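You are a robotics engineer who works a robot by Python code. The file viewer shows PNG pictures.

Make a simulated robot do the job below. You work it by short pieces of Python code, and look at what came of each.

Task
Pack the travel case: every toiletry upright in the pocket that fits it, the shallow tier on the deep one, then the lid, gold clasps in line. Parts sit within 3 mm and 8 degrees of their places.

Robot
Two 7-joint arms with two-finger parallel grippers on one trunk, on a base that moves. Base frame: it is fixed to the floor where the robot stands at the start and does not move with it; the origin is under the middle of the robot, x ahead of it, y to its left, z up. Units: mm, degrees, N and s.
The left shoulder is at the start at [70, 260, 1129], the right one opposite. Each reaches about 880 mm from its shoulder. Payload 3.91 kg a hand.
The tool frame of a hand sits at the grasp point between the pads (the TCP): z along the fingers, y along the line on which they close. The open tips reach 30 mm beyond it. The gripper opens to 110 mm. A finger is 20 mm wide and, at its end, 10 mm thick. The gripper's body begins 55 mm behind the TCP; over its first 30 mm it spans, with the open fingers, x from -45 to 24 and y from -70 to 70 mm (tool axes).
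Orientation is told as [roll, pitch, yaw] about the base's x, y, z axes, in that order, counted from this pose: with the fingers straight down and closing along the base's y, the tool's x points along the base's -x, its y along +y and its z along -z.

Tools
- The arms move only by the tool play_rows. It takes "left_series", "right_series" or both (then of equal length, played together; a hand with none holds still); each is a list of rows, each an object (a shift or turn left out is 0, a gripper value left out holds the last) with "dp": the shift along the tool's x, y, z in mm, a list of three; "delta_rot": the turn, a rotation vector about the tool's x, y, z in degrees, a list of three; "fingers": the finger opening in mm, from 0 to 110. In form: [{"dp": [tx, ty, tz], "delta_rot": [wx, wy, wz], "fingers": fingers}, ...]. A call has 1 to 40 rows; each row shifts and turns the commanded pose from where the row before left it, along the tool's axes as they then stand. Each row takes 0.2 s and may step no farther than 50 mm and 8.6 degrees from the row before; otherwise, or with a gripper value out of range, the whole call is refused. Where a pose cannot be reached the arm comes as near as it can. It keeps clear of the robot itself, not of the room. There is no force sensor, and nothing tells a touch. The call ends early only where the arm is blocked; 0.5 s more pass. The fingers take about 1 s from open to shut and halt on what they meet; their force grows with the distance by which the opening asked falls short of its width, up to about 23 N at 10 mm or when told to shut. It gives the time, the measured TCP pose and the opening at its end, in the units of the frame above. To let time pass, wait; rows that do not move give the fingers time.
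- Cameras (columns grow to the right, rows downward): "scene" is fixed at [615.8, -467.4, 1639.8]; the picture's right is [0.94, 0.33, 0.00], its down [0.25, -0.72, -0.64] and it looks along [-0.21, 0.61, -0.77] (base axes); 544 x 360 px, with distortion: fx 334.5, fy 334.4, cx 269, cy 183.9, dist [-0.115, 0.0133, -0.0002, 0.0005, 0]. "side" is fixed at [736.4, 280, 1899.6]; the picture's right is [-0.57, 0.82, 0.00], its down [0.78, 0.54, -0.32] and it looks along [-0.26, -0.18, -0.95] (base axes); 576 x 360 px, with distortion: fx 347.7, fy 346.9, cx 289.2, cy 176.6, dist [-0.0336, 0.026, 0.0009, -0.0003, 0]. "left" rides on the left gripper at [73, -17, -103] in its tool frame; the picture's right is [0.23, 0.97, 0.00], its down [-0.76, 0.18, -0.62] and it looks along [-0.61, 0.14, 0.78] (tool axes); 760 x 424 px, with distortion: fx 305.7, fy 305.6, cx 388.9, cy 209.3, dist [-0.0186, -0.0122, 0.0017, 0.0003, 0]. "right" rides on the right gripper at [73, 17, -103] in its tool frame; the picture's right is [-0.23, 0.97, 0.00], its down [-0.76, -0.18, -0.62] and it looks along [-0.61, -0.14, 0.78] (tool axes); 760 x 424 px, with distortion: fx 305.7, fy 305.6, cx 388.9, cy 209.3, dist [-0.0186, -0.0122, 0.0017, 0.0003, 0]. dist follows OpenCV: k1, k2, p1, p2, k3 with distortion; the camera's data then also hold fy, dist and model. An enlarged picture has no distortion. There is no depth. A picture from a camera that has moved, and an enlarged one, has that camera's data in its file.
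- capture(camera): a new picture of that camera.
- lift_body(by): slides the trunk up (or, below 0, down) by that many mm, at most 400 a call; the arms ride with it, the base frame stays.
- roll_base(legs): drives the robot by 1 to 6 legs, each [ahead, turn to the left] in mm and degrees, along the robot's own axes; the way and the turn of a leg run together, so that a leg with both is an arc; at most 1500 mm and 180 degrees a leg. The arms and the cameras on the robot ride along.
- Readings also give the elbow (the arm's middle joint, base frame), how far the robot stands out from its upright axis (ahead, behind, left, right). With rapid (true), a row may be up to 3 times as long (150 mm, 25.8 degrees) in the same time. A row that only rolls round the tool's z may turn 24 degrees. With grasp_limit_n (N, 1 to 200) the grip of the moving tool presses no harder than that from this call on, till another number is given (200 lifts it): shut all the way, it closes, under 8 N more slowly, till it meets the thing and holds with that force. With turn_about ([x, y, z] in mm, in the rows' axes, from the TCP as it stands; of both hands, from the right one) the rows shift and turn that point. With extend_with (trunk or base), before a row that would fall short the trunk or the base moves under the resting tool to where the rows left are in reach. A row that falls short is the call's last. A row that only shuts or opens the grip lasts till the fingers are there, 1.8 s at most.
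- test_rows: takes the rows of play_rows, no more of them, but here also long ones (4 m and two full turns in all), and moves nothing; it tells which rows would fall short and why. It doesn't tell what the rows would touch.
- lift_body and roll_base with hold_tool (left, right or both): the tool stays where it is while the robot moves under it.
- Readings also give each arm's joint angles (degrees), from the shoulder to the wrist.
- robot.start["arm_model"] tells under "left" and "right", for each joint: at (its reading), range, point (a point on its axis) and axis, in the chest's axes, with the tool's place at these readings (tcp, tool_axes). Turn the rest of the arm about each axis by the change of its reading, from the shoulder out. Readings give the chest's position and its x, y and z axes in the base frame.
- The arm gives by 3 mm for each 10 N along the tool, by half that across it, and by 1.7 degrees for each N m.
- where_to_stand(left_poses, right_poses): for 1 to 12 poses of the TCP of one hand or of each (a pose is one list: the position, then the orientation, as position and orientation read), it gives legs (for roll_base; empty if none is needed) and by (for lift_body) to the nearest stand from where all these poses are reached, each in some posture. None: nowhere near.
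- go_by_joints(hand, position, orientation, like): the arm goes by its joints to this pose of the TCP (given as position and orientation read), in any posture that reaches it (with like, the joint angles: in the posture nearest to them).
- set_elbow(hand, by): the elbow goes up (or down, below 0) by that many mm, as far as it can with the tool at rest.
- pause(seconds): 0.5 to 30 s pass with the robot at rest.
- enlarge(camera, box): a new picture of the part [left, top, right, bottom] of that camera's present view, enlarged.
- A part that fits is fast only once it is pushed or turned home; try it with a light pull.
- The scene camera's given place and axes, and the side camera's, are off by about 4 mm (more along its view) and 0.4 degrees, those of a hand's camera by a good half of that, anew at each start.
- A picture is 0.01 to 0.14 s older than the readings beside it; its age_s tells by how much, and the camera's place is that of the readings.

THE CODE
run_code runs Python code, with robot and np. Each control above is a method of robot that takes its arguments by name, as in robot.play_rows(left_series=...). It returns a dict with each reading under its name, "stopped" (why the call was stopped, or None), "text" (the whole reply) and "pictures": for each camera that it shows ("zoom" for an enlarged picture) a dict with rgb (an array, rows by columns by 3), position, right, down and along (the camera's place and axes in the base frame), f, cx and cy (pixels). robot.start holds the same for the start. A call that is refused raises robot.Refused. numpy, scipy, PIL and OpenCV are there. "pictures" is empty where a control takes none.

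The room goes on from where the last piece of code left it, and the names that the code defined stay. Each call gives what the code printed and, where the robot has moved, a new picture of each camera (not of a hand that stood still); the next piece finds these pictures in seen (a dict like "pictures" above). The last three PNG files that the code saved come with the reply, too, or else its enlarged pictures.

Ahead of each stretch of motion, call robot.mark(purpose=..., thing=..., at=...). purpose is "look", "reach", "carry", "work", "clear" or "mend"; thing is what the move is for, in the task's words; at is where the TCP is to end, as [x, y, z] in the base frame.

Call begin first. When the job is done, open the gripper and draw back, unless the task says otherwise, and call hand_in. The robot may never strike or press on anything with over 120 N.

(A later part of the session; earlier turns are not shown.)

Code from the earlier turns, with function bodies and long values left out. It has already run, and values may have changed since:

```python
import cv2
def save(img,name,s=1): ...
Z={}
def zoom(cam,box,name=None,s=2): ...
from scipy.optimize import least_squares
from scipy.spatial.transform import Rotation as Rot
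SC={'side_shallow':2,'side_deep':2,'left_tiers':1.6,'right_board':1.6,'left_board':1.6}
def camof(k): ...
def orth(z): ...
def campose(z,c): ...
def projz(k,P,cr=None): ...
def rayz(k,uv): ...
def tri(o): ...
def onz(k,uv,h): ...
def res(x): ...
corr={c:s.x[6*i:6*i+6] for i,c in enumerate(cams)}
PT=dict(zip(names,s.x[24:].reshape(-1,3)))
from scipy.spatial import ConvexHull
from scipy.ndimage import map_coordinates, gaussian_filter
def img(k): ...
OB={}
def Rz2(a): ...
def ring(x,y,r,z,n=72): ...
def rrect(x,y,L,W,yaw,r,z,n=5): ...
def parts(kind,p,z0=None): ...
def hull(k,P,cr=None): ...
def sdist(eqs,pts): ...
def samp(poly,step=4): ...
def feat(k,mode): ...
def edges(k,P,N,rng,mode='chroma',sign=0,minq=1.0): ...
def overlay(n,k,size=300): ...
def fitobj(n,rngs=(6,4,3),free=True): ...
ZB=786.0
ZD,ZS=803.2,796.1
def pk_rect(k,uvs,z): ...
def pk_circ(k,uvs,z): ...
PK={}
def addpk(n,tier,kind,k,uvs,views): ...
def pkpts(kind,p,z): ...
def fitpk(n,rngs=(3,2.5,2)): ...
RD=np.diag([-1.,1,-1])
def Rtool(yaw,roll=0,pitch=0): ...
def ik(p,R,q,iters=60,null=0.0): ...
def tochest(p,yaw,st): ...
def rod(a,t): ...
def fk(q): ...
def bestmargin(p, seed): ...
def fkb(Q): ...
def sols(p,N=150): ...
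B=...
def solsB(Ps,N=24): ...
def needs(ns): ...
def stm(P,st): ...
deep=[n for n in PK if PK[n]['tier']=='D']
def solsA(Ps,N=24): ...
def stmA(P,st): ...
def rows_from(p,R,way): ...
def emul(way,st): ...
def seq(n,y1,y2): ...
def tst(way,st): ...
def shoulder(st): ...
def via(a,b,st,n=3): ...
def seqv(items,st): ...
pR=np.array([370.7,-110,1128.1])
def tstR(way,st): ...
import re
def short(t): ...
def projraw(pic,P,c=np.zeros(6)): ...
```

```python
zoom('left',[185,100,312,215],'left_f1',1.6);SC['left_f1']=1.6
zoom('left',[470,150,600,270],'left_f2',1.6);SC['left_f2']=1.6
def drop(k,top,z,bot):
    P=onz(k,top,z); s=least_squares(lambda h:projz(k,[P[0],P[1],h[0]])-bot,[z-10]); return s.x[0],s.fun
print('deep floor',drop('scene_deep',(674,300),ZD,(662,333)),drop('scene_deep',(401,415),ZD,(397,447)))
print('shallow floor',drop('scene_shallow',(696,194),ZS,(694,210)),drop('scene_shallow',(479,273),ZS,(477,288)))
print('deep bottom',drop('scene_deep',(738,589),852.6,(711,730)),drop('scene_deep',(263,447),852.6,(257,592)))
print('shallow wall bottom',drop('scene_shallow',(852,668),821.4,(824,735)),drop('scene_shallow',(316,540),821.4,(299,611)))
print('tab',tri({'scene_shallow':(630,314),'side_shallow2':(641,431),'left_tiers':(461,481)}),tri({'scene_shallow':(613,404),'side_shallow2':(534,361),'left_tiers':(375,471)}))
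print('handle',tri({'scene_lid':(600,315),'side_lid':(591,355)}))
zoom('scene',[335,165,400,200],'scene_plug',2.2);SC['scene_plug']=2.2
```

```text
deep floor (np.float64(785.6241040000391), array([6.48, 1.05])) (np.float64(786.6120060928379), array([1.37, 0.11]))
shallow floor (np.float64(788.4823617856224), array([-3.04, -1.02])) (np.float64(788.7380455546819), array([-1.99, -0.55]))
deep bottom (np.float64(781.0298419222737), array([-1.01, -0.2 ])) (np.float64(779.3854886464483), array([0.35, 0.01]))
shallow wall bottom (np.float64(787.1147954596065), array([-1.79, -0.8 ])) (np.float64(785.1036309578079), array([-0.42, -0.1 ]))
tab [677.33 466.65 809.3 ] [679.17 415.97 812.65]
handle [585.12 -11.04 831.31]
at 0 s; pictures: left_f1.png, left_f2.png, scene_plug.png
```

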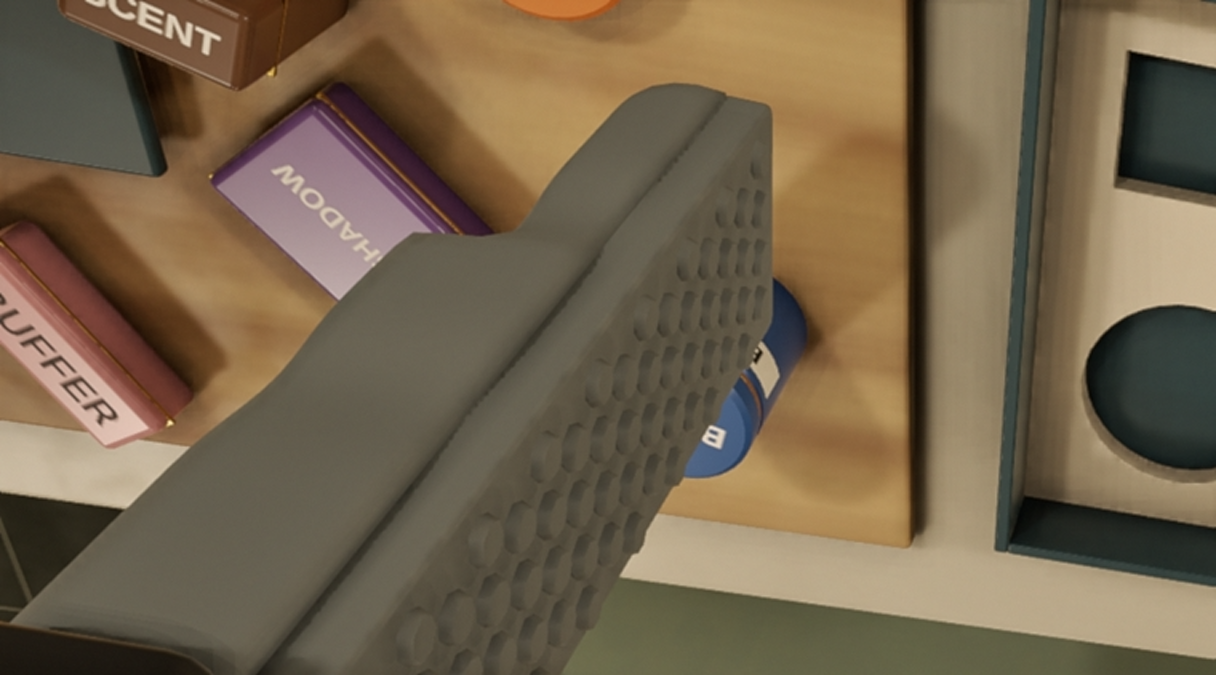

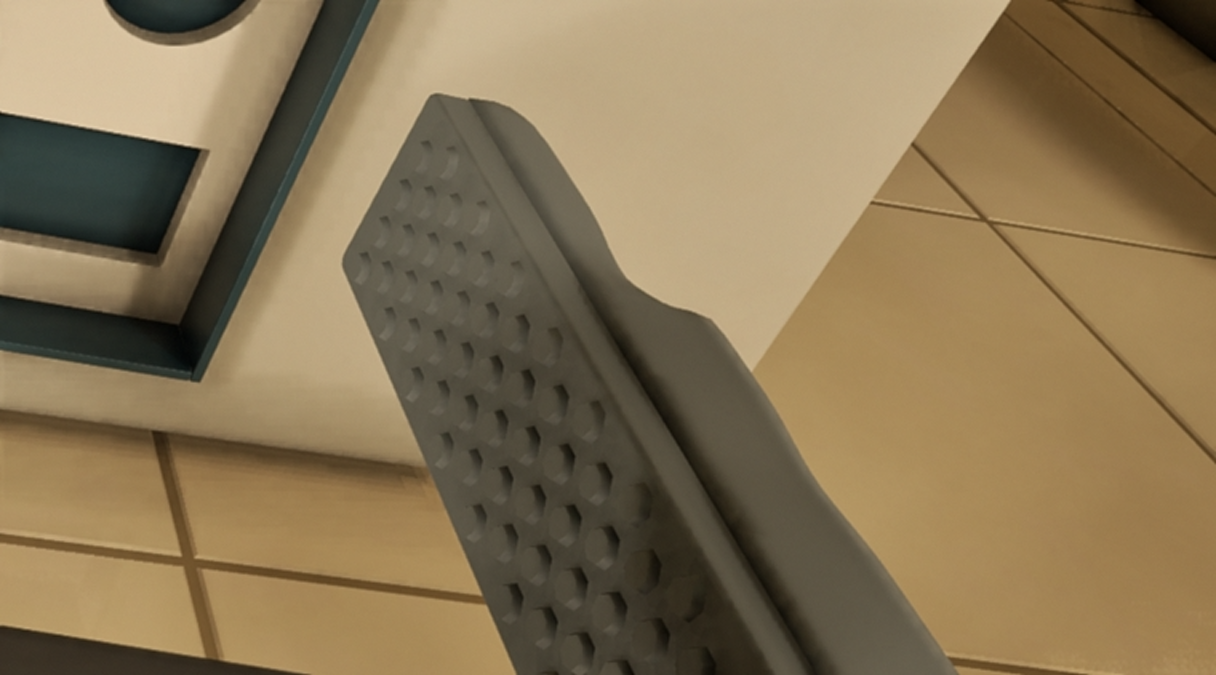

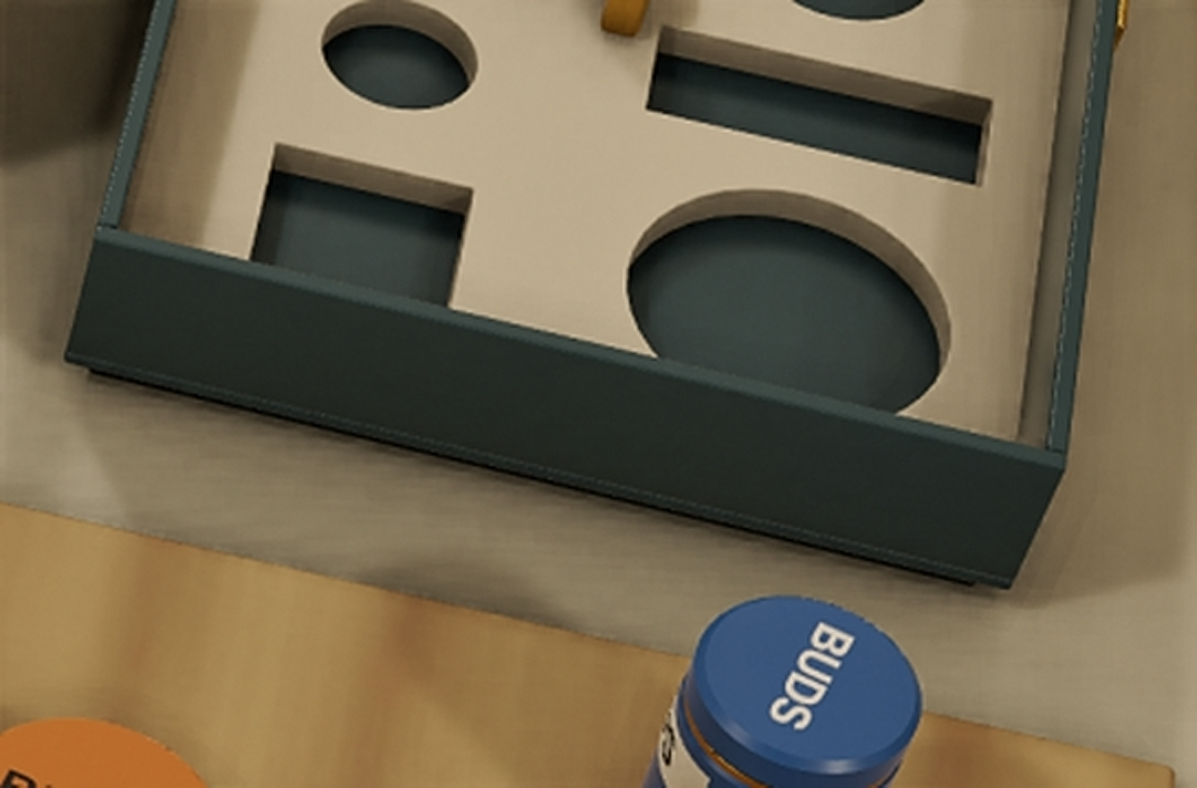

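```python
def Rread(o): return Rot.from_euler('xyz',o,degrees=True).as_matrix()@RD
p_s=np.array(robot.start['left_position']); R_s=Rread(robot.start['left_orientation'])
zz=Z['left_f1']; print('cam in tool',R_s.T@(zz['position']-p_s),'\n',R_s.T@orth(zz))
def toolplane(k,uv,axis,val,c=np.zeros(6)):
    z=Z[k]; p,R=campose(z,c); uv=(np.asarray(uv,float)+.5)/SC[k]-.5
    d=R_s.T@R@np.array([(uv[0]-z['cx'])/z['f'],(uv[1]-z['cy'])/z['f'],1]); o=R_s.T@(p-p_s)
    return o+d*(val-o[axis])/d[axis]
for c in (np.zeros(6),corr['left']):
    print(toolplane('left_f1',(773,103),1,-55,c),toolplane('left_f1',(773,322),1,-55,c),toolplane('left_f2',(433,91),1,55,c),toolplane('left_f2',(341,262),1,55,c))
    print(toolplane('left_f1',(773,103),2,30,c),toolplane('left_f1',(773,322),2,30,c),toolplane('left_f2',(433,91),2,30,c),toolplane('left_f2',(341,262),2,30,c))
print('profile')
for uv in [(773,103),(690,84),(640,92),(560,170),(520,228),(415,234),(300,350),(245,405),(20,620)]: print(toolplane('left_f1',uv,0,10))
for uv in [(433,91),(500,103),(540,135),(620,275),(711,319),(810,470),(950,665)]: print(toolplane('left_f2',uv,0,10))
```

```text
cam in tool [  73.02  -16.   -103.43] 
 [[ 0.23 -0.76 -0.61]
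 [ 0.97  0.18  0.14]
 [-0.   -0.62  0.78]]
[  7.82 -55.    34.91] [-12.58 -55.    35.06] [12.93 55.   23.96] [-5.75 55.   23.91]
[ 10.13 -53.62  30.  ] [ -9.46 -53.58  30.  ] [10.08 58.37 30.  ] [-9.51 58.4  30.  ]
[  9.15 -55.    34.39] [-10.9  -55.    34.24] [13.   55.   24.97] [-5.86 55.   25.07]
[ 11.21 -53.76  30.  ] [ -8.29 -53.8   30.  ] [10.61 57.8  30.  ] [-8.92 57.75 30.  ]
profile
[ 10.   -53.69  30.27]
[ 10.   -60.03  30.47]
[ 10.   -62.7   27.26]
[ 10.   -63.15  12.68]
[ 10.   -62.42   3.86]
[ 10.   -67.53   0.53]
[ 10.   -67.4  -14.41]
[ 10.   -67.37 -20.47]
[ 10.   -67.63 -39.63]
[10.   58.47 30.17]
[10.   65.27 30.67]
[10.  67.5 26. ]
[10.   66.37  4.68]
[10.   72.59  0.83]
[ 10.    72.12 -16.47]
[ 10.    72.62 -33.98]
at 0 s; pictures: none, as the robot has not moved
```

```python
lib=r'''
def Rz3(a): return Rot.from_euler('z',a,degrees=True).as_matrix()
def rv(w): return Rot.from_rotvec(np.radians(w)).as_matrix()
def yawof(R): return np.degrees(np.arctan2(R[1,0],R[0,0]))
def tyaw(R): return yawof(R@RD)
def wrap(a): return (a+180)%360-180
# bodies: dict(R,t,prims) ; prims ('b',centre,half) or ('c',centre,(r,hh))
def sdf_body(b,P):
    q=(P-b['t'])@b['R']; out=np.full(q.shape[:-1],1e9)
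    for k,c,h in b['prims']:
        d=np.abs(q-c)
        d=d-h if k=='b' else np.stack([np.hypot(d[...,0],d[...,1])-h[0],d[...,2]-h[1]],-1)
        out=np.minimum(out,np.linalg.norm(np.maximum(d,0),axis=-1)+np.minimum(d.max(-1),0))
    return out
def bx(x0,x1,y0,y1,z0,z1): return ('b',np.array([x0+x1,y0+y1,z0+z1])/2,np.abs([x1-x0,y1-y0,z1-z0])/2)
def item_prims(o):
    p=o['p']
    if o['kind']=='box': return [bx(-p[3]/2,p[3]/2,-p[4]/2,p[4]/2,0,p[2])]
    if o['kind']=='cyl': return [('c',np.array([0,0,p[2]/2]),np.array([p[3]/2,p[2]/2]))]
    return [('c',np.array([0,0,p[5]/2]),np.array([p[3]/2,p[5]/2])),('c',np.array([0,0,p[2]/2]),np.array([p[4]/2,p[2]/2]))]
def item_parts(o):
    p=o['p'].copy(); p[:2]=0
    if o['kind']=='box': p[5]=0
    return parts(o['kind'],p,0.0)
def hand_body(p,R,op):
    w=op/2; pr=[bx(-45,24,-70,70,-85,-55),bx(-45,95,-70,70,-160,-108)]
    for s in (1,-1): pr+=[bx(-10.3,10.3,s*w,s*(w+10.3),3,30.5),bx(-10.3,10.3,s*w,s*(w+15.3),-55,4)]
    return dict(R=R,t=p,prims=pr)
def surf(prims,step=3.):
    out=[]
    for k,c,h in prims:
        if k=='b':
            g=[np.linspace(-a,a,max(2,int(2*a/step)+1)) for a in h]; P=np.stack(np.meshgrid(*g),-1).reshape(-1,3)
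            out.append(P[(np.abs(P)>h-1e-6).any(1)]+c)
        else:
            for z in np.linspace(-h[1],h[1],max(2,int(2*h[1]/step))): out.append(ring(0,0,h[0],z,36)+c)
            out.append(ring(0,0,h[0]/2,-h[1],12)+c)
    return np.vstack(out)
def W2(b,P): return P@b['R'].T+b['t']
class View:
    def __init__(s,cam,box=None):
        z=robot.enlarge(camera=cam,box=[int(v) for v in box])['pictures']['zoom']; s.z=z; s.rgb=z['rgb']; s.p0=z['position']; s.R0=orth(z); s.f=z['f']; s.c=np.array([z['cx'],z['cy']]); s.F={}
    def proj(s,P,p,R):
        q=(P-p)@R; return q[...,:2]/np.maximum(q[...,2:],1)*s.f+s.c
    def feat(s,mode):
        if mode not in s.F:
            a=s.rgb.astype(float)
            if mode=='chroma': t=a.sum(2,keepdims=True)+40; f=np.concatenate([(a+13.3)/t*300,np.log(t)*30],2)
            else: f=np.log(a.mean(2,keepdims=True)+60)*150
            s.F[mode]=gaussian_filter(f,(.7,.7,0))
        return s.F[mode]
    def edges(s,P,N,rng,mode,sign,minq):
        f=s.feat(mode); R_=np.max(rng); t=np.arange(-np.ceil(R_)-1.5,np.ceil(R_)+1.51,.5); Q=P[:,None]+t[None,:,None]*N[:,None]
        v=np.stack([map_coordinates(f[...,c],[Q[...,1],Q[...,0]],order=1,mode='nearest') for c in range(f.shape[2])],-1)
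        g=v[:,2:]-v[:,:-2]; g=np.linalg.norm(g,axis=2) if sign==0 else sign*g[...,0]; tt=t[1:-1]
        pk=(g[:,1:-1]>=g[:,2:])&(g[:,1:-1]>=g[:,:-2])&(np.abs(tt[1:-1])[None]<=np.reshape(rng,(-1,1)))
        sc=np.where(pk,np.minimum(g[:,1:-1],6*minq)*(1-.5*(tt[1:-1][None]/np.reshape(rng,(-1,1)))**2)+.02*g[:,1:-1],-1)
        i=np.argmax(sc,1)+1; r=np.arange(len(P)); a,b,c=g[r,i-1],g[r,i],g[r,i+1]
        off=np.clip(.5*(a-c)/np.minimum(a-2*b+c,-1e-6),-1,1)*.5
        return P+(tt[i]+off)[:,None]*N,(sc.max(1)>0)&(b>minq)
def contour(v,p,R,P3,closed_hull=True,step=5):
    q=v.proj(P3,p,R)
    if ((P3-p)@R)[:,2].min()<25: return None
    idx=ConvexHull(q).vertices; A=P3[idx]; a=q[idx]
    A=np.vstack([A,A[:1]]); a=np.vstack([a,a[:1]]); seg=np.diff(a,axis=0); d=np.r_[0,np.cumsum(np.linalg.norm(seg,axis=1))]
    s=np.arange(step/2,d[-1],max(step,d[-1]/400)); X=np.stack([np.interp(s,d,A[:,k]) for k in range(3)],1)
    if len(s)<4: return None
    j=np.clip(np.searchsorted(d,s)-1,0,len(seg)-1); T=seg[j]/np.maximum(np.linalg.norm(seg[j],axis=1),1e-9)[:,None]
    return X,np.c_[T[:,1],-T[:,0]]
def visible(X,p,occ,margin=1.2):
    D=p-X; L=np.linalg.norm(D,axis=1); D/=L[:,None]; ts=np.r_[np.arange(0,60,2.5),np.arange(60,400,5.)]
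    Q=X[:,None]+ts[None,:,None]*D[:,None]; ok=np.ones(len(X),bool); near=ts[None]<L[:,None]-28
    for b in occ:
        c=b['t']; 
        if b.get('rad'):
            w=c-X; u=(w*D).sum(1); m=np.linalg.norm(w-np.maximum(u,0)[:,None]*D,axis=1)<b['rad']
        else: m=np.ones(len(X),bool)
        m&=ok
        if m.any(): ok[m]=~((sdf_body(b,Q[m])<margin)&near[m]).any(1)
    return ok
def model_pts(v,p,R,hand,use,step=5):
    out=[]; H,Wd=v.rgb.shape[:2]
    def add(name,X,N,mode,sign,occ,extra=None):
        uv=v.proj(X,p,R); m=(uv[:,0]>8)&(uv[:,0]<Wd-8)&(uv[:,1]>8)&(uv[:,1]<H-8)
        if extra is not None: m&=extra
        if m.sum()<3: return
        X,N=X[m],N[m]; m=visible(X,p,occ)
        if m.sum()>=3: out.append((name,X[m],N[m],mode,sign))
    hs=[hand] if hand is not None else []
    for n,b in B.items():
        if use is not None and n not in use: continue
        occ=[c for m,c in B.items() if m!=n]+hs
        if n in OB:
            ps=[W2(b,P) for P in b['parts']]
            for i,P in enumerate(ps):
                c=contour(v,p,R,P,step=step)
                if c is None: continue
                X,N=c; ex=np.ones(len(X),bool)
                if len(ps)>1: ex=sdist([ConvexHull(v.proj(ps[1-i],p,R)).equations],v.proj(X,p,R))>1.5
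                if b.get('in'):
                    t=B[b['in']]; ex&=((X-t['t'])@t['R'])[:,2]>t['foam']+2
                add(n,X,N,'chroma',0,occ,ex)
        else:
            for k,(P,mode,sign) in b['rims'].items():
                c=contour(v,p,R,W2(b,P),step=step)
                if c is not None: add(n+':'+k,c[0],c[1],mode,sign,occ+([b] if k in PK else []))
    return out
def moved(b,x,P):
    c=b['t']+b['R']@b.get('cen',np.zeros(3)); return (P-c)@rv(x[3:]).T+c+x[:3]
def track(views,p,R,handf,free={},use=None,csig=(1.5,1.5,1.5,.3,.3,.3),rngs=(3,1.5,.8,.6),withcam=(),verbose=True):
    """p,R camera pose guess; free: body->sigmas; withcam: bodies that ride with the camera"""
    p0,R0_=p.copy(),R.copy(); acc={n:np.zeros(6) for n in free}; accc=np.zeros(6); fn=list(free)
    for rg in rngs:
        hand=handf(p,R) if handf else None; D=[]
        for v in views:
            for name,X,N,mode,sign in model_pts(v,p,R,hand,use):
                k=v.f/((X-p)@R)[:,2]; E,ok=v.edges(v.proj(X,p,R),N,np.maximum(rg*k,1.5),mode,sign,2.0 if mode=='lum' else 2.5)
                if ok.sum()>2: D.append((v,name,X[ok],N[ok],E[ok],k[ok]))
        def res(x,split=False):
            pc=p+x[:3]; Rc=rv(x[3:6])@R; r=[]
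            for v,name,X,N,E,k in D:
                n=name.split(':')[0]
                if n in free: i=6+6*fn.index(n); X=moved(B[n],x[i:i+6],X)
                uv=v.proj(X,p,R) if n in withcam else v.proj(X,pc,Rc)
                e=((uv-E)*N).sum(1)/k
                r.append(e if split else np.sign(e)*np.sqrt(np.log1p((e/(rg*.3))**2))*rg*.3/.6)
            if split: return r
            r.append((accc+x[:6])/csig)
            for j,n in enumerate(fn): r.append((acc[n]+x[6+6*j:12+6*j])/free[n])
            return np.concatenate(r)
        s=least_squares(res,np.zeros(6+6*len(fn)),max_nfev=15); x=s.x; rs=res(x,True)
        for j,n in enumerate(fn):
            y=x[6+6*j:12+6*j]; b=B[n]; t=moved(b,y,b['t']); b['R']=rv(y[3:])@b['R']; b['t']=t; acc[n]+=y
        for n in withcam:
            b=B[n]; b['t']=rv(x[3:6])@(b['t']-p)+p+x[:3]; b['R']=rv(x[3:6])@b['R']
        p=p+x[:3]; R=rv(x[3:6])@R; accc+=x[:6]
    st={}
    for d,r in zip(D,rs): st.setdefault(d[1],[]).extend(r)
    if verbose: print('  track dcam',accc,{n:np.round(a,2).tolist() for n,a in acc.items()},'| n',sum(map(len,st.values())),'mad %.2f'%np.median(np.abs(np.concatenate(rs))))
    global LASTD; LASTD=(D,st)
    return p,R
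def draw(v,p,R,hand,name,s=1.6,use=None):
    a=cv2.resize(v.rgb,None,fx=s,fy=s,interpolation=cv2.INTER_CUBIC)
    for n,X,N,mode,sign in model_pts(v,p,R,hand,use,step=6):
        for u in (v.proj(X,p,R)+.5)*s-.5: cv2.circle(a,tuple(np.round(u*16).astype(int)),16,(255,0,0) if ':' in n else (0,255,255),-1,cv2.LINE_AA,4)
    if name: save(a,name+'.png')
    return a
'''
exec(lib)
B={}
for n,o in OB.items():
    B[n]=dict(R=Rz3(o['p'][5] if o['kind']=='box' else 0),t=np.r_[o['p'][:2],ZB],prims=item_prims(o),parts=item_parts(o),cen=np.array([0,0,o['p'][2]/2]),rad=75)
LX,LY=87.5,132.2
def walls(z0,z1,w=3.2): return [bx(-LX,-LX+w,-LY,LY,z0,z1),bx(LX-w,LX,-LY,LY,z0,z1),bx(-LX,LX,-LY,-LY+w,z0,z1),bx(-LX,LX,LY-w,LY,z0,z1)]
ZT=780.0
cD=(PT['D2']+PT['D4'])/2; cS=(PT['S1']+PT['S2']+PT['S3']+PT['S4'])/4; cL=(PT['L1']+PT['L2']+PT['L3']+PT['L4'])/4
# body frames: +x points to the clasp
B['D']=dict(R=Rz3(176.2),t=np.r_[cD[:2],ZT],prims=walls(0,72.6),foam=ZD-ZT,floor=5.5,rims={})
B['S']=dict(R=Rz3(1.25),t=np.r_[cS[:2],ZT],prims=walls(5,41.4)+[bx(-3.5,3.5,-26,26,16,33)],foam=ZS-ZT,floor=8.3,rims={})
B['L']=dict(R=Rz3(92.9),t=np.r_[cL[:2],ZB],prims=[bx(-LX,LX,-LY,LY,5,11),bx(-8,8,-63,63,11,50)],rims={})
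for n,k in PK.items():
    b=B[k['tier']]; z=ZT+b['foam']; k['loc']=(np.r_[k['p'][:2],z]-b['t'])@b['R']
    if k['kind']=='rect': k['lyaw']=90*np.round((k['p'][4]-yawof(b['R']))/90)
    if n!='nail': b['rims'][n]=((pkpts(k['kind'],k['p'],z)-b['t'])@b['R'],'lum',1)
    print(n,k['tier'],k['loc'],k.get('lyaw'))
B['L']['rims']['top']=(np.vstack([rrect(0,0,2*LX,2*LY,0,.5,11,2),rrect(0,0,2*LX,2*LY,0,.5,7,2)]),'chroma',0)
print(cD,cS,cL)
```

```text
pills S [-39.68 -92.86  16.1 ] 0.0
lenses S [-39.69  17.14  16.1 ] 90.0
shadow S [40.03 79.9  16.1 ] 90.0
buffer S [ 40.09 -30.35  16.1 ] -0.0
eyes S [-39.75 -42.41  16.1 ] None
blush S [-39.86  86.67  16.1 ] None
balm S [40.02 13.28 16.1 ] None
powder S [ 40.06 -85.37  16.1 ] None
soap D [-39.73 -44.03  23.2 ] -180.0
scent D [-39.9  100.97  23.2 ] -180.0
wax D [-39.81  50.35  23.2 ] None
lips D [-39.74   1.15  23.2 ] None
night D [ 40.4  -86.59  23.2 ] None
floss D [ 40.56 -36.11  23.2 ] -180.0
buds D [40.46  7.5  23.2 ] None
plasters D [40.39 57.13 23.2 ] -180.0
shampoo D [-39.62 -95.78  23.2 ] None
nail D [ 40.48 100.28  23.2 ] None
[468.24 474.38 852.64] [678.24 441.84 821.42] [585.17 -12.1  796.99]
at 0 s; pictures: none, as the robot has not moved
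```

```python
lib2=r'''
S={}
def upd(r):
    S['r']=r; S['p']=np.array(r['left_position']); S['R']=Rread(r['left_orientation']); S['op']=r['left_opening']; S['st']=list(r['robot x, y, heading']); S['q']=r['left_joint angles']
    z=robot.capture(camera='left')['pictures']['left']; S['cam']=(z['position'],orth(z))
    Rt=orth(z)@CN_R.T; pt=z['position']-Rt@CN_p; S['pc']=pt; S['Rc']=Rt
    print('t',r['clock'],'stop',r['stopped'],'read',S['p'],r['left_orientation'],'camTCP',pt,Rot.from_matrix(Rt@RD).as_euler('xyz',degrees=True),'op',S['op'],'q',np.round(S['q']).astype(int).tolist(),'chest z',r['chest position'][2])
def ramp(n,k):
    t=np.arange(n)+.5; k=min(k,n/2); v=np.sin(np.pi/2*np.clip(np.minimum(t,n-t)/k,0,1))**1.5
    return np.r_[0,np.cumsum(v)/v.sum()]
def nrows(d,vmax,k,nmin=2):
    n=nmin
    while abs(d)*np.diff(ramp(n,k)).max()>vmax: n+=1
    return n
def hpath(a,b,bow,u):
    s=shoulder(S['st']); da=a[:2]-s; db=b[:2]-s
    ra,rb=np.linalg.norm(da),np.linalg.norm(db); ta,tb=np.arctan2(da[1],da[0]),np.arctan2(db[1],db[0])
    r=ra+(rb-ra)*u; t=ta+(tb-ta)*u; arc=s+np.c_[r*np.cos(t),r*np.sin(t)]; lin=a[:2]+np.outer(u,(b-a)[:2])
    return lin+bow*(arc-lin)
def transit(p0,R0_,p1,R1,dyaw,zc,h0,h1,bow=1.0,vh=45,vz=26):
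    """rise h0 before moving sideways, be done moving sideways h1 above the goal"""
    uu=np.linspace(0,1,60); xy=hpath(p0,p1,bow,uu); d=np.r_[0,np.cumsum(np.linalg.norm(np.diff(xy,axis=0),axis=1))]
    nh=max(nrows(d[-1],vh,3.5,4),nrows(dyaw,8.3,2.5))
    up=zc-p0[2]; dn=zc-p1[2]; nu=nrows(up,vz,2.5,3); nd=nrows(dn,vz*.85,3,4); ru=ramp(nu,2.5); rd=ramp(nd,3)
    a=int(np.argmax(ru*up>=min(h0,up)-1e-6)) if h0>0 else 0
    kb=int(np.nonzero((1-rd)*dn>=min(h1,dn)-1e-6)[0][-1]) if dn>0 else nd
    c=max(a+nh-kb,nu-1 if up>0 else 0); n=max(c+nd,a+nh); i=np.arange(n+1)
    rh=ramp(nh,3.5)[np.clip(i-a,0,nh)]; ry=ramp(nh,2.5)[np.clip(i-a,0,nh)]
    z=p0[2]+up*ru[np.clip(i,0,nu)]-dn*rd[np.clip(i-c,0,nd)]
    P=np.c_[hpath(p0,p1,bow,np.interp(rh*d[-1],d,uu) if d[-1]>1e-6 else rh),z]
    rest=Rot.from_matrix(R1@(Rz3(dyaw)@R0_).T).as_rotvec()
    Rs=[Rot.from_rotvec(rest*u).as_matrix()@Rz3(dyaw*u)@R0_ for u in ry]
    return list(P[1:]),Rs[1:],a
def clearance(p0,R0_,P,Rs,ops,held=None,skip=(),lag=True):
    """smallest distances along the (lagged) path; held=(name,Rrel,trel)"""
    out={}; p=p0.copy(); R=R0_.copy(); pp,Rp=p0,R0_
    Hs=surf(B[held[0]]['prims'],5 if held[0] in OB else 8)@held[1].T+held[2] if held else None
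    seq_=list(zip(P,Rs,ops))+[(P[-1],Rs[-1],ops[-1])]*3; cache={}
    for i,(pn,Rn,op) in enumerate(seq_):
        if op not in cache: h=hand_body(0,0,op)['prims']; cache[op]=np.vstack([surf(h[2:],5),surf(h[:2],14)])
        w=Rot.from_matrix(Rn@Rp.T).as_rotvec()
        for u in (.25,.5,.75,1):
            pa=pp+(pn-pp)*u; Ra=Rot.from_rotvec(w*u).as_matrix()@Rp; k=.3 if lag else 1
            p=p+(pa-p)*k; R=Rot.from_rotvec(Rot.from_matrix(Ra@R.T).as_rotvec()*k).as_matrix()@R
            for nm,X in (('hand',cache[op]),('held',Hs)):
                if X is None: continue
                X=X@R.T+p
                for n,b in B.items():
                    if held and (n==held[0] or b.get('in')==held[0]): continue
                    if (nm,n) in skip: continue
                    if n in OB and np.linalg.norm((b['t']-p)[:2])>(110 if not held or held[0] in OB else 220): continue
                    Y=X[X[:,2]<b['t'][2]+100]
                    if len(Y)==0: continue
                    dd=sdf_body(b,Y).min()
                    if dd<out.get((nm,n),(99,))[0]: out[nm,n]=(round(float(dd),1),i)
        pp,Rp=pn,Rn
    return sorted([(v[0],k[0],k[1],v[1]) for k,v in out.items() if v[0]<18])
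def mkrows(p0,R0_,P,Rs,fing={}):
    return rows_from(p0,R0_,[(p,R,fing.get(i)) for i,(p,R) in enumerate(zip(P,Rs))])
def play(rows,**kw):
    r=robot.play_rows(left_series=rows,**kw); upd(r); return r
def test(rows): return short(robot.test_rows(left_series=rows)['text'].split('\n')[0])
def line(p0,R0_,p1,R1,n,k=2.5):
    u=ramp(n,k)[1:]; w=Rot.from_matrix(R1@R0_.T).as_rotvec()
    return [p0+(p1-p0)*a for a in u],[Rot.from_rotvec(w*a).as_matrix()@R0_ for a in u]
'''
exec(lib2)
CN_p=np.array([73.,-17,-103]); 
zz=robot.start['pictures']['left']; CN_R=R_s.T@orth(zz); print(CN_R)
al=-CN_p+[0,0,-7]; 
a_=np.array([-73.,17,0]);a_/=np.linalg.norm(a_); th=np.radians(38.62); al=a_*np.sin(th)+np.array([0,0,np.cos(th)]); rt=np.array([17.,73,0]);rt/=np.linalg.norm(rt)
CN_R=np.c_[rt,np.cross(al,rt),al]; print(np.round(CN_R,4).tolist(),np.round(R_s.T@orth(zz),4).tolist())
robot.mark(purpose='reach',thing='plasters',at=[744,-140,837])
r=robot.roll_base(legs=[[0,-52]]); print(r['text']); upd(r)
```

```text
[[ 0.23 -0.76 -0.61]
 [ 0.97  0.18  0.14]
 [-0.   -0.62  0.78]]
[[0.2268, -0.7609, -0.6079], [0.9739, 0.1772, 0.1416], [0.0, -0.6242, 0.7813]] [[0.2277, -0.7612, -0.6072], [0.9737, 0.178, 0.142], [-0.0, -0.6236, 0.7818]]
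clock: 3.0
left_position: [616.5, -195.0, 1138.6]
left_orientation: [-0.1, 0.0, -54.1]
left_opening: 110.0
left_joint angles: [-35.5, 146.6, 43.4, 87.1, -83.6, 43.2, 127.5]
left_elbow: [529.4, 39.8, 1380.1]
right_position: [129.3, -364.8, 1128.8]
right_orientation: [0.0, 0.1, -54.1]
right_opening: 110.2
right_joint angles: [131.3, 19.4, -85.3, 120.9, -83.7, 42.7, -164.4]
right_elbow: [-85.9, -487.5, 1372.4]
trunk travel left (down, up): [-639.0, 301.0]
robot x, y, heading: [1.7, 1.6, -53.8]
stands out: [572.0, 284.0, 535.0, 418.0]
chest position: [0.5, 1.6, 1129.1]
chest axes: [[0.5866, -0.8099, 0.0], [0.8099, 0.5866, -0.0008], [0.0006, 0.0004, 1.0]]
t 3.0 stop None read [ 616.5 -195.  1138.6] [-0.1, 0.0, -54.1] camTCP [ 617.05 -193.97 1137.63] [ -0.11   0.03 -54.03] op 110.0 q [-36, 147, 43, 87, -84, 43, 128] chest z 1129.1
at 3 s; pictures: scene, right, left, side
```

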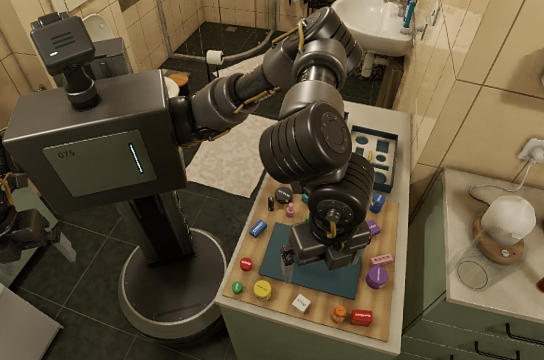

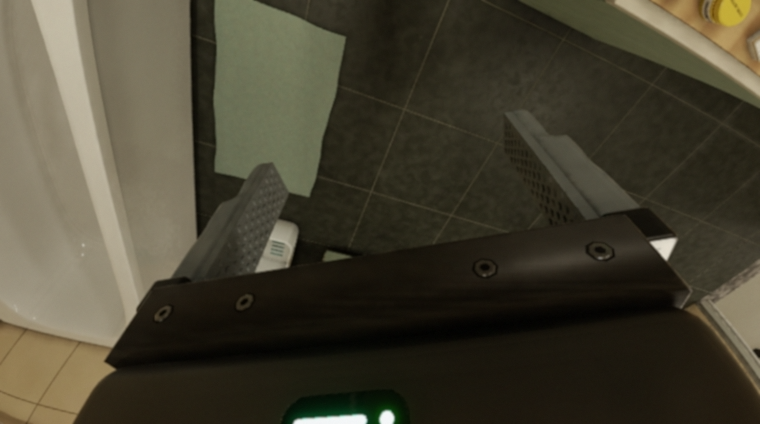

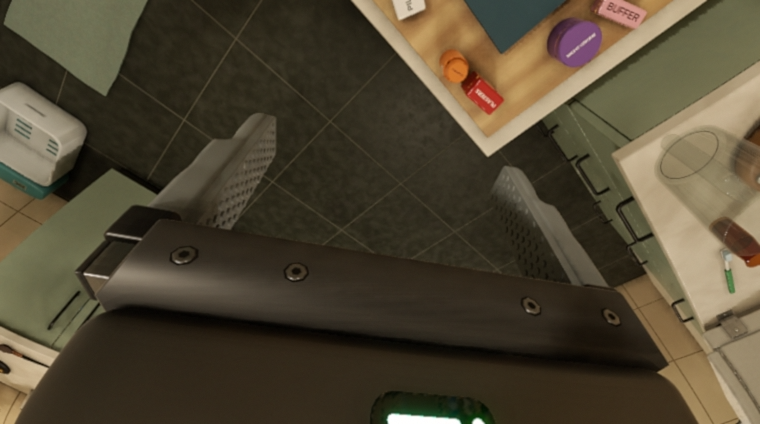

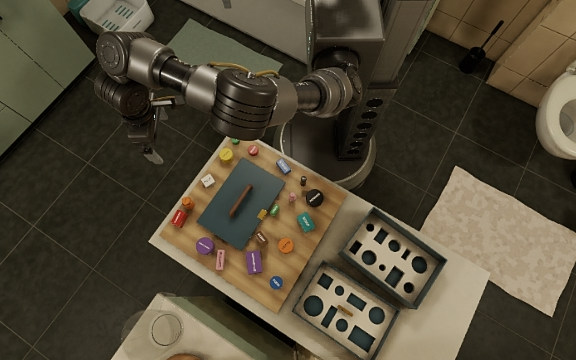

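```python
zoom('side',[335,203,455,312],'side_deep2',2.1);SC['side_deep2']=2.1
for n in deep:
    k=PK[n]; p0=k['p'].copy(); k['views']=['side_deep2']+(['scene_deep'] if n not in('nail','scent') else [])
    if n=='nail': k['p'][:2]=W2(B['D'],np.array([40.4,100.3,0]))[:2]
    fitpk(n); print(n,p0,k['p'],(np.r_[k['p'][:2],0]-B['D']['t'])@B['D']['R'],round(k['rms'],2))
a=img('side_deep2').copy()
for n in deep:
    o=PK[n]; poly,_=hull('side_deep2',pkpts(o['kind'],o['p'],ZD)); cv2.polylines(a,[np.round(poly*16).astype(np.int32)],True,(255,0,0),1,cv2.LINE_AA,4)
save(a,'pk.png')
pn=(S['p']+S['pc'])/2
g=22; tgt=np.array([744.0,-140.0,ZB+43.3-g+30+40]); R1=Rtool(12.1-180)
P,Rs,a=transit(pn,S['Rc'],tgt,R1,-167.9+54.03,pn[2],0,0,bow=0)
P,Rs=line(pn,S['Rc'],tgt,R1,17)
rows=mkrows(pn,S['Rc'],P,Rs,{3:27+16})
print(len(rows),max(np.linalg.norm(r['delta_rot']) for r in rows),test(rows+[{'dp':[0,0,42]}]))
```

```text
soap [510.8  515.69  58.79  38.92  -3.82] [510.63 515.6   58.93  38.98  -3.87] [ -39.57  -43.94 -780.  ] 0.23
scent [501.36 370.99  41.83  23.55  -3.78] [501.39 370.8   41.87  23.85  -3.73] [ -39.94  101.16 -780.  ] 0.08
wax [504.62 421.51  46.67] [504.47 421.35  46.85] [ -39.66   50.52 -780.  ] 0.28
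lips [507.82 470.6   20.74] [507.69 470.46  20.82] [ -39.62    1.3  -780.  ] 0.3
night [433.67 563.46  53.8 ] [433.87 563.1   53.68] [  40.17  -86.25 -780.  ] 0.41
floss [430.16 513.1   36.01  18.02  -4.07] [430.5  512.77  35.87  17.94  -3.9 ] [  40.2  -35.8 -780. ] 0.46
buds [427.37 469.58  39.89] [427.68 469.34  39.77] [  40.14    7.72 -780.  ] 0.38
plasters [424.15 420.06  50.06  29.97  -3.94] [424.51 419.92  49.68  29.94  -3.87] [  40.02   57.24 -780.  ] 0.26
shampoo [514.12 567.32  33.71] [513.98 567.2   33.77] [ -39.49  -95.64 -780.  ] 0.35
nail [421.2 377.   27. ] [421.9  376.91  26.78] [  39.78  100.33 -780.  ] 0.12
17 7.694242380838761 ok
at 3 s; pictures: scene, side, side_deep2.png, pk.png
```

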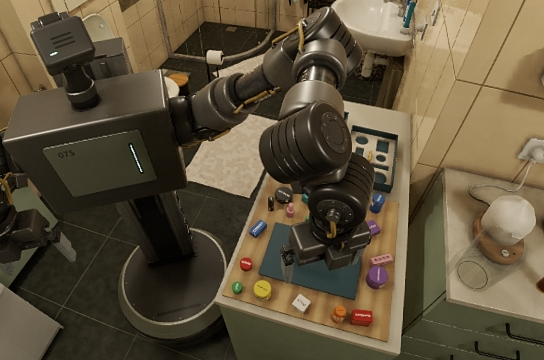

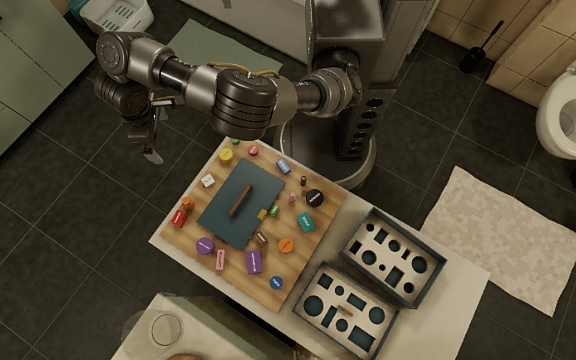

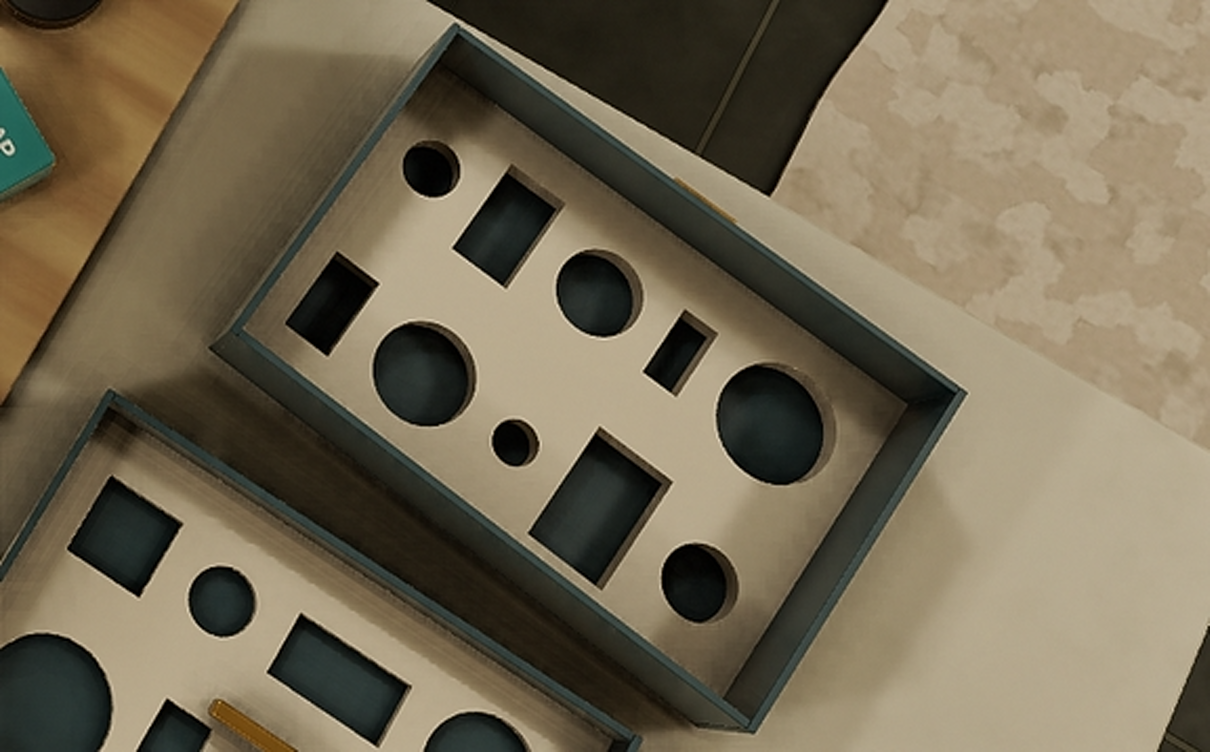

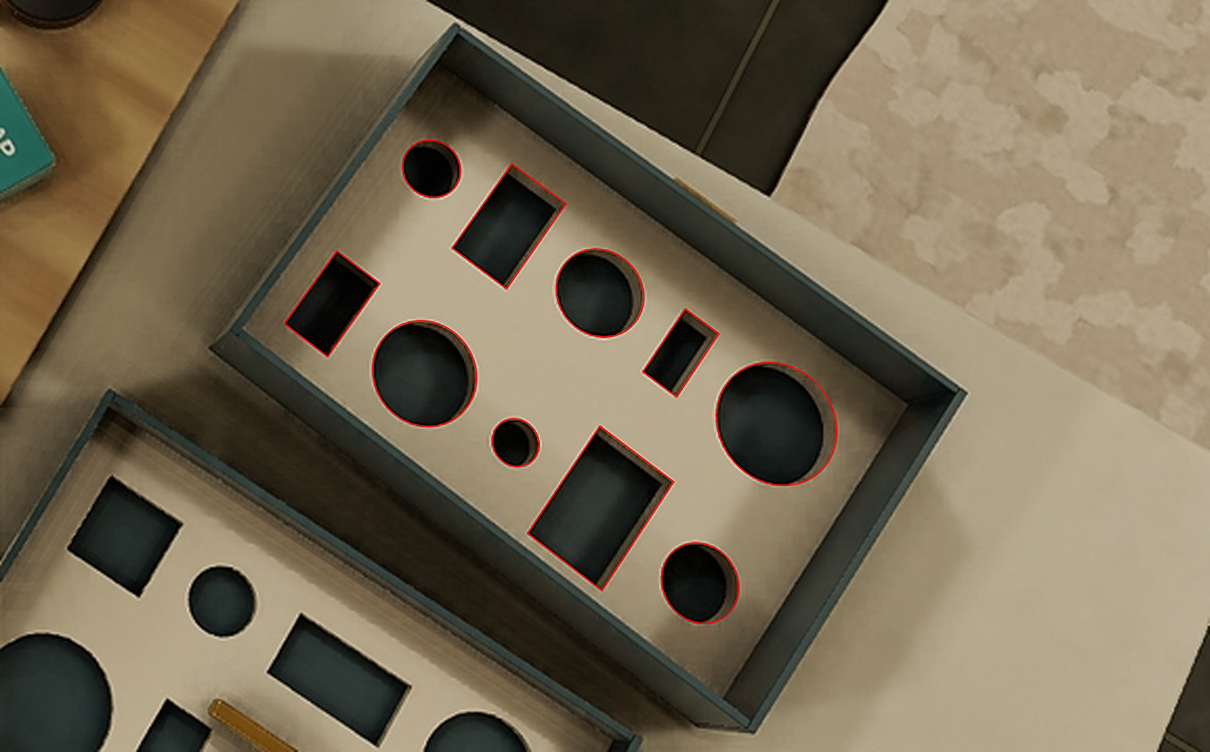

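```python
B['D']['t'][:2]+=(B['D']['R']@[.24,0,0])[:2]
SZ={'soap':(59,39),'scent':(42,24),'wax':47,'lips':21,'night':54,'floss':(36,18),'buds':40,'plasters':(50,30),'shampoo':34,'nail':27,'pills':(38,38),'lenses':(56,30),'shadow':(70,46),'buffer':(64,24),'eyes':30,'blush':50,'balm':37,'powder':60}
for n,k in PK.items():
    b=B[k['tier']]; l=(np.r_[k['p'][:2],ZT+b['foam']]-b['t'])@b['R']; l[0]=39.9*np.sign(l[0]); k['loc']=l
    P_=ring(l[0],l[1],SZ[n]/2,l[2],90) if k['kind']=='circ' else rrect(l[0],l[1],*SZ[n],k['lyaw'],.01,l[2],2)
    b['rims'][n]=(P_,'lum',1)
robot.mark(purpose='reach',thing='plasters',at=[744,-140,837])
r=play(rows); print(tgt)
V=[View('left',[215,40,585,246]),View('left',[0,0,330,200]),View('left',[450,0,760,260])]
Vf=View('left',[325,135,455,207]); save(Vf.rgb,'f.png',1.6)
HE_p=CN_p+[-.3,-1.4,0]; HE_R=CN_R.copy()
def tool_from_cam(p,R): Rt=R@HE_R.T; return p-Rt@HE_p,Rt
def cam_from_tool(p,R): return p+R@HE_p,R@HE_R
def handf(p,R): pt,Rt=tool_from_cam(p,R); return hand_body(pt,Rt,S['op'])
p,R=cam_from_tool((S['p']+S['pc'])/2,S['Rc'])
p,R=track(V,p,R,handf,rngs=(5,3,1.5,.8,.6),csig=(3,3,3,.5,.5,.5))
pt,Rt=tool_from_cam(p,R); print('tool by vision',pt,Rot.from_matrix(Rt@RD).as_euler('xyz',degrees=True))
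print({k:(len(v),round(np.median(np.abs(v)),2)) for k,v in LASTD[1].items()})
draw(V[0],p,R,handf(p,R),'v0');draw(V[1],p,R,handf(p,R),'v1');
```

```text
t 6.8 stop None read [ 744.8 -139.2  879.5] [0.0, 0.0, -167.7] camTCP [ 744.98 -140.67  878.48] [  -0.04    0.09 -167.61] op 43.5 q [-56, 140, 16, 82, -42, 31, 16] chest z 1129.7
[ 744.  -140.   877.3]
  track dcam [-3.43 -0.6  -2.08 -0.06  0.01 -0.39] {} | n 700 mad 0.20
tool by vision [ 741.21 -140.2   876.96] [   0.02    0.06 -168.  ]
{'plasters': (191, np.float64(0.16)), 'shampoo': (77, np.float64(0.23)), 'L:top': (221, np.float64(0.14)), 'soap': (7, np.float64(0.02)), 'floss': (17, np.float64(0.2)), 'scent': (67, np.float64(0.37)), 'shadow': (13, np.float64(0.05)), 'buffer': (17, np.float64(0.16)), 'night': (90, np.float64(0.28))}
at 7 s; pictures: scene, left, side, f.png, v0.png, v1.png
```

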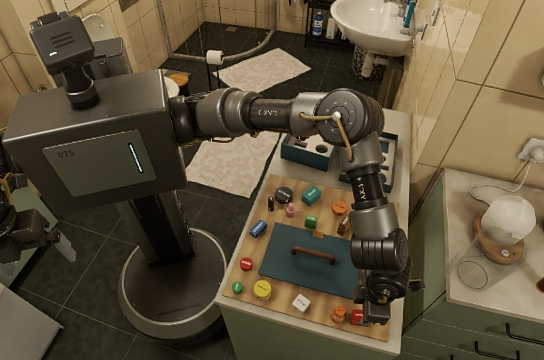

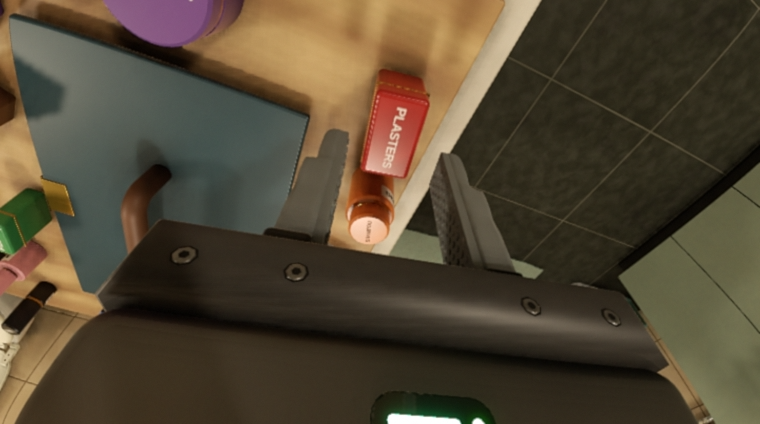

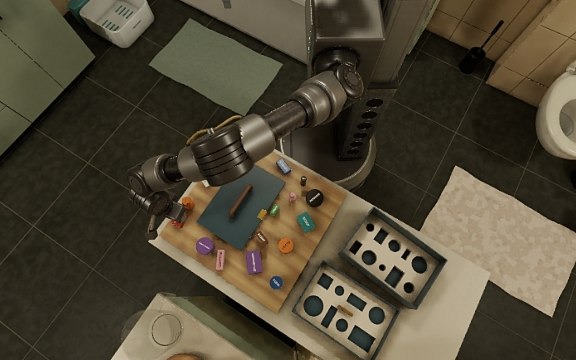

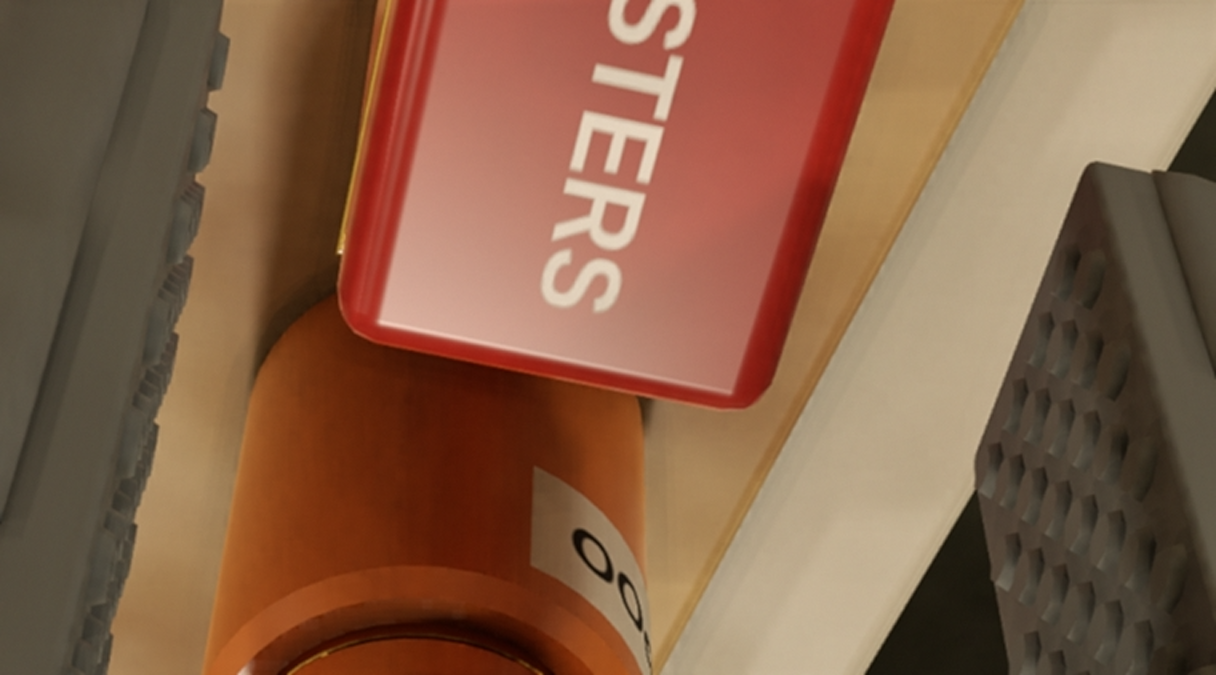

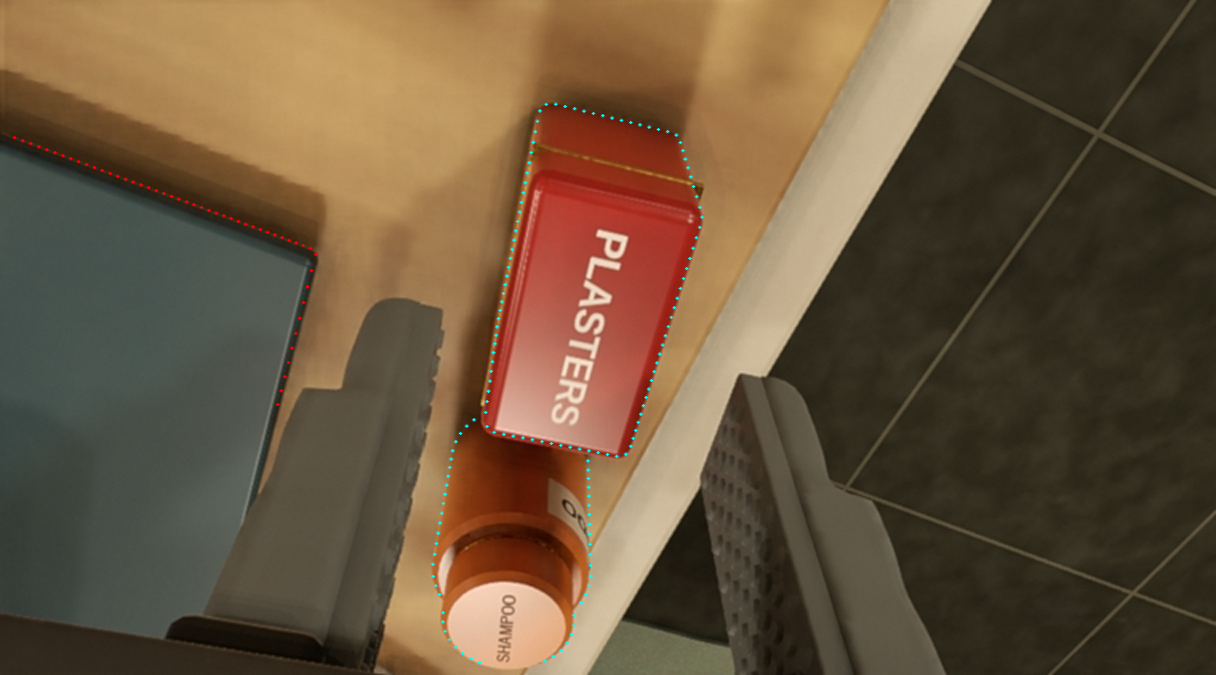

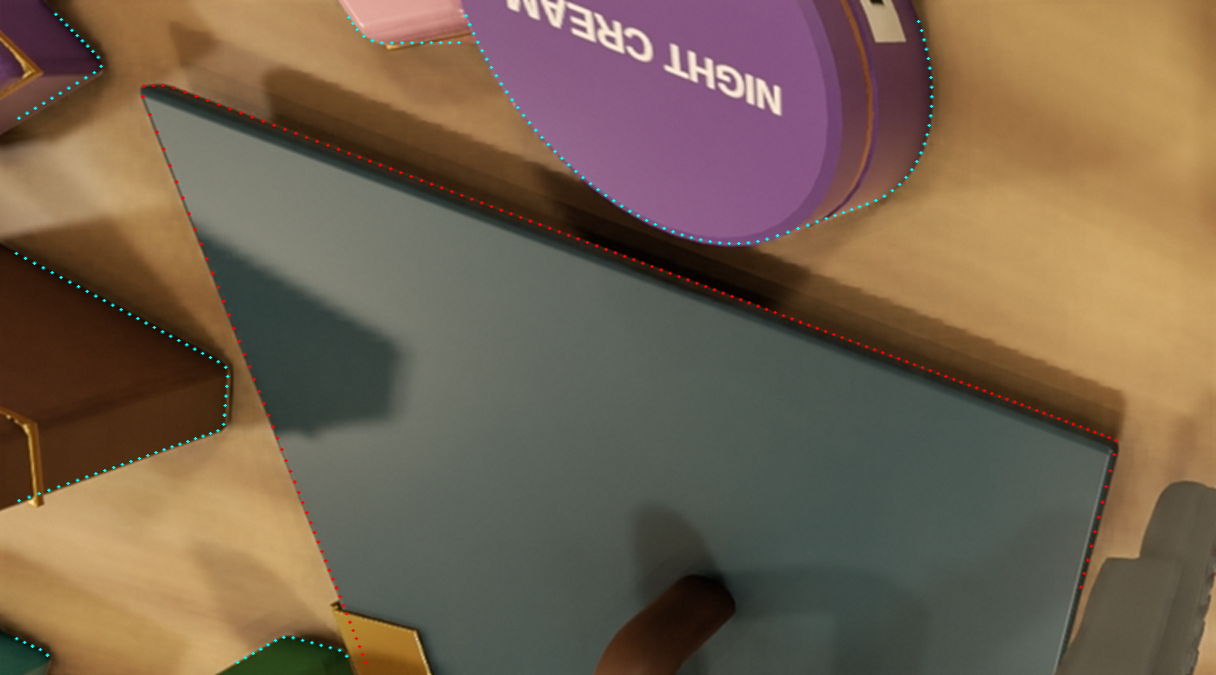

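```python
def tp(v,uv,s,axis,val):
    uv=(np.asarray(uv,float)+.5)/s-.5; d=HE_R@np.r_[(uv-v.c)/v.f,1]; return HE_p+d*(val-HE_p[axis])/d[axis]
print(tp(V[0],(442,308),1.6,2,30),tp(V[0],(740,375),1.6,2,30),tp(V[0],(700,482),1.6,2,30),tp(Vf,(1092,161),1.6,2,30),tp(Vf,(973,462),1.6,2,30))
RAD={'r':2.2,'b':1.2}
def parts(kind,p,z0=None):
    z0=ZB if z0 is None else z0
    if kind=='box':
        x,y,h,L,W,yaw=p; r=RAD['r']; out=[]
        for t in np.linspace(0,np.pi/2,4):
            ins=r*(1-np.cos(t)); dz=r*(1-np.sin(t))
            out.append(rrect(x,y,L-2*ins,W-2*ins,yaw,max(r-ins,.01),z0+h-dz)); out.append(rrect(x,y,L-2*ins,W-2*ins,yaw,max(r-ins,.01),z0+dz))
        return [np.vstack(out)]
    b=RAD['b']
    if kind=='cyl':
        x,y,h,D=p
        return [np.vstack([ring(x,y,D/2-b,z0+h),ring(x,y,D/2,z0+h-b),ring(x,y,D/2,z0+b),ring(x,y,D/2-b,z0)])]
    x,y,h,D,Dc,hb=p
    return [np.vstack([ring(x,y,D/2-b,z0+hb),ring(x,y,D/2,z0+hb-b),ring(x,y,D/2,z0+b),ring(x,y,D/2-b,z0)]),np.vstack([ring(x,y,Dc/2-b,z0+h),ring(x,y,Dc/2,z0+h-b),ring(x,y,Dc/2,z0+hb)])]
# shape of plasters from the close view
D,_=LASTD
v=View('left',[325,55,460,195]); save(v.rgb,'pl.png',1.6)
b=B['plasters']
def silres(v,p,R,E,b,P): return sdist([ConvexHull(v.proj(W2(b,P),p,R)).equations],E)
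for nm,X,N,mode,sign in model_pts(v,p,R,handf(p,R),['plasters'],4):
    k=v.f/((X-p)@R)[:,2]; E,ok=v.edges(v.proj(X,p,R),N,1.2*k,mode,sign,2.5); E=E[ok]
def r_(x):
    RAD['r']=x[6]; bb=dict(R=Rz3(x[5]),t=np.array([x[0],x[1],ZB])); return np.r_[silres(v,p,R,E,bb,parts('box',[0,0,x[2],x[3],x[4],0],0)[0])/k.mean(),(x[2]-43.5)*.5]
s=least_squares(r_,np.r_[OB['plasters']['p'],2.2],loss='cauchy',f_scale=.15); print(s.x,np.median(np.abs(s.fun)))
```

```text
[  9.75 -22.91  30.  ] [ 9.27 22.62 30.  ] [-10.78  22.71  30.  ] [ 9.65 22.59 30.  ] [-9.68 22.33 30.  ]
[ 744.67 -140.22   44.29   45.74   25.98   11.82    1.57] 0.0375836760407561
at 7 s; pictures: pl.png
```

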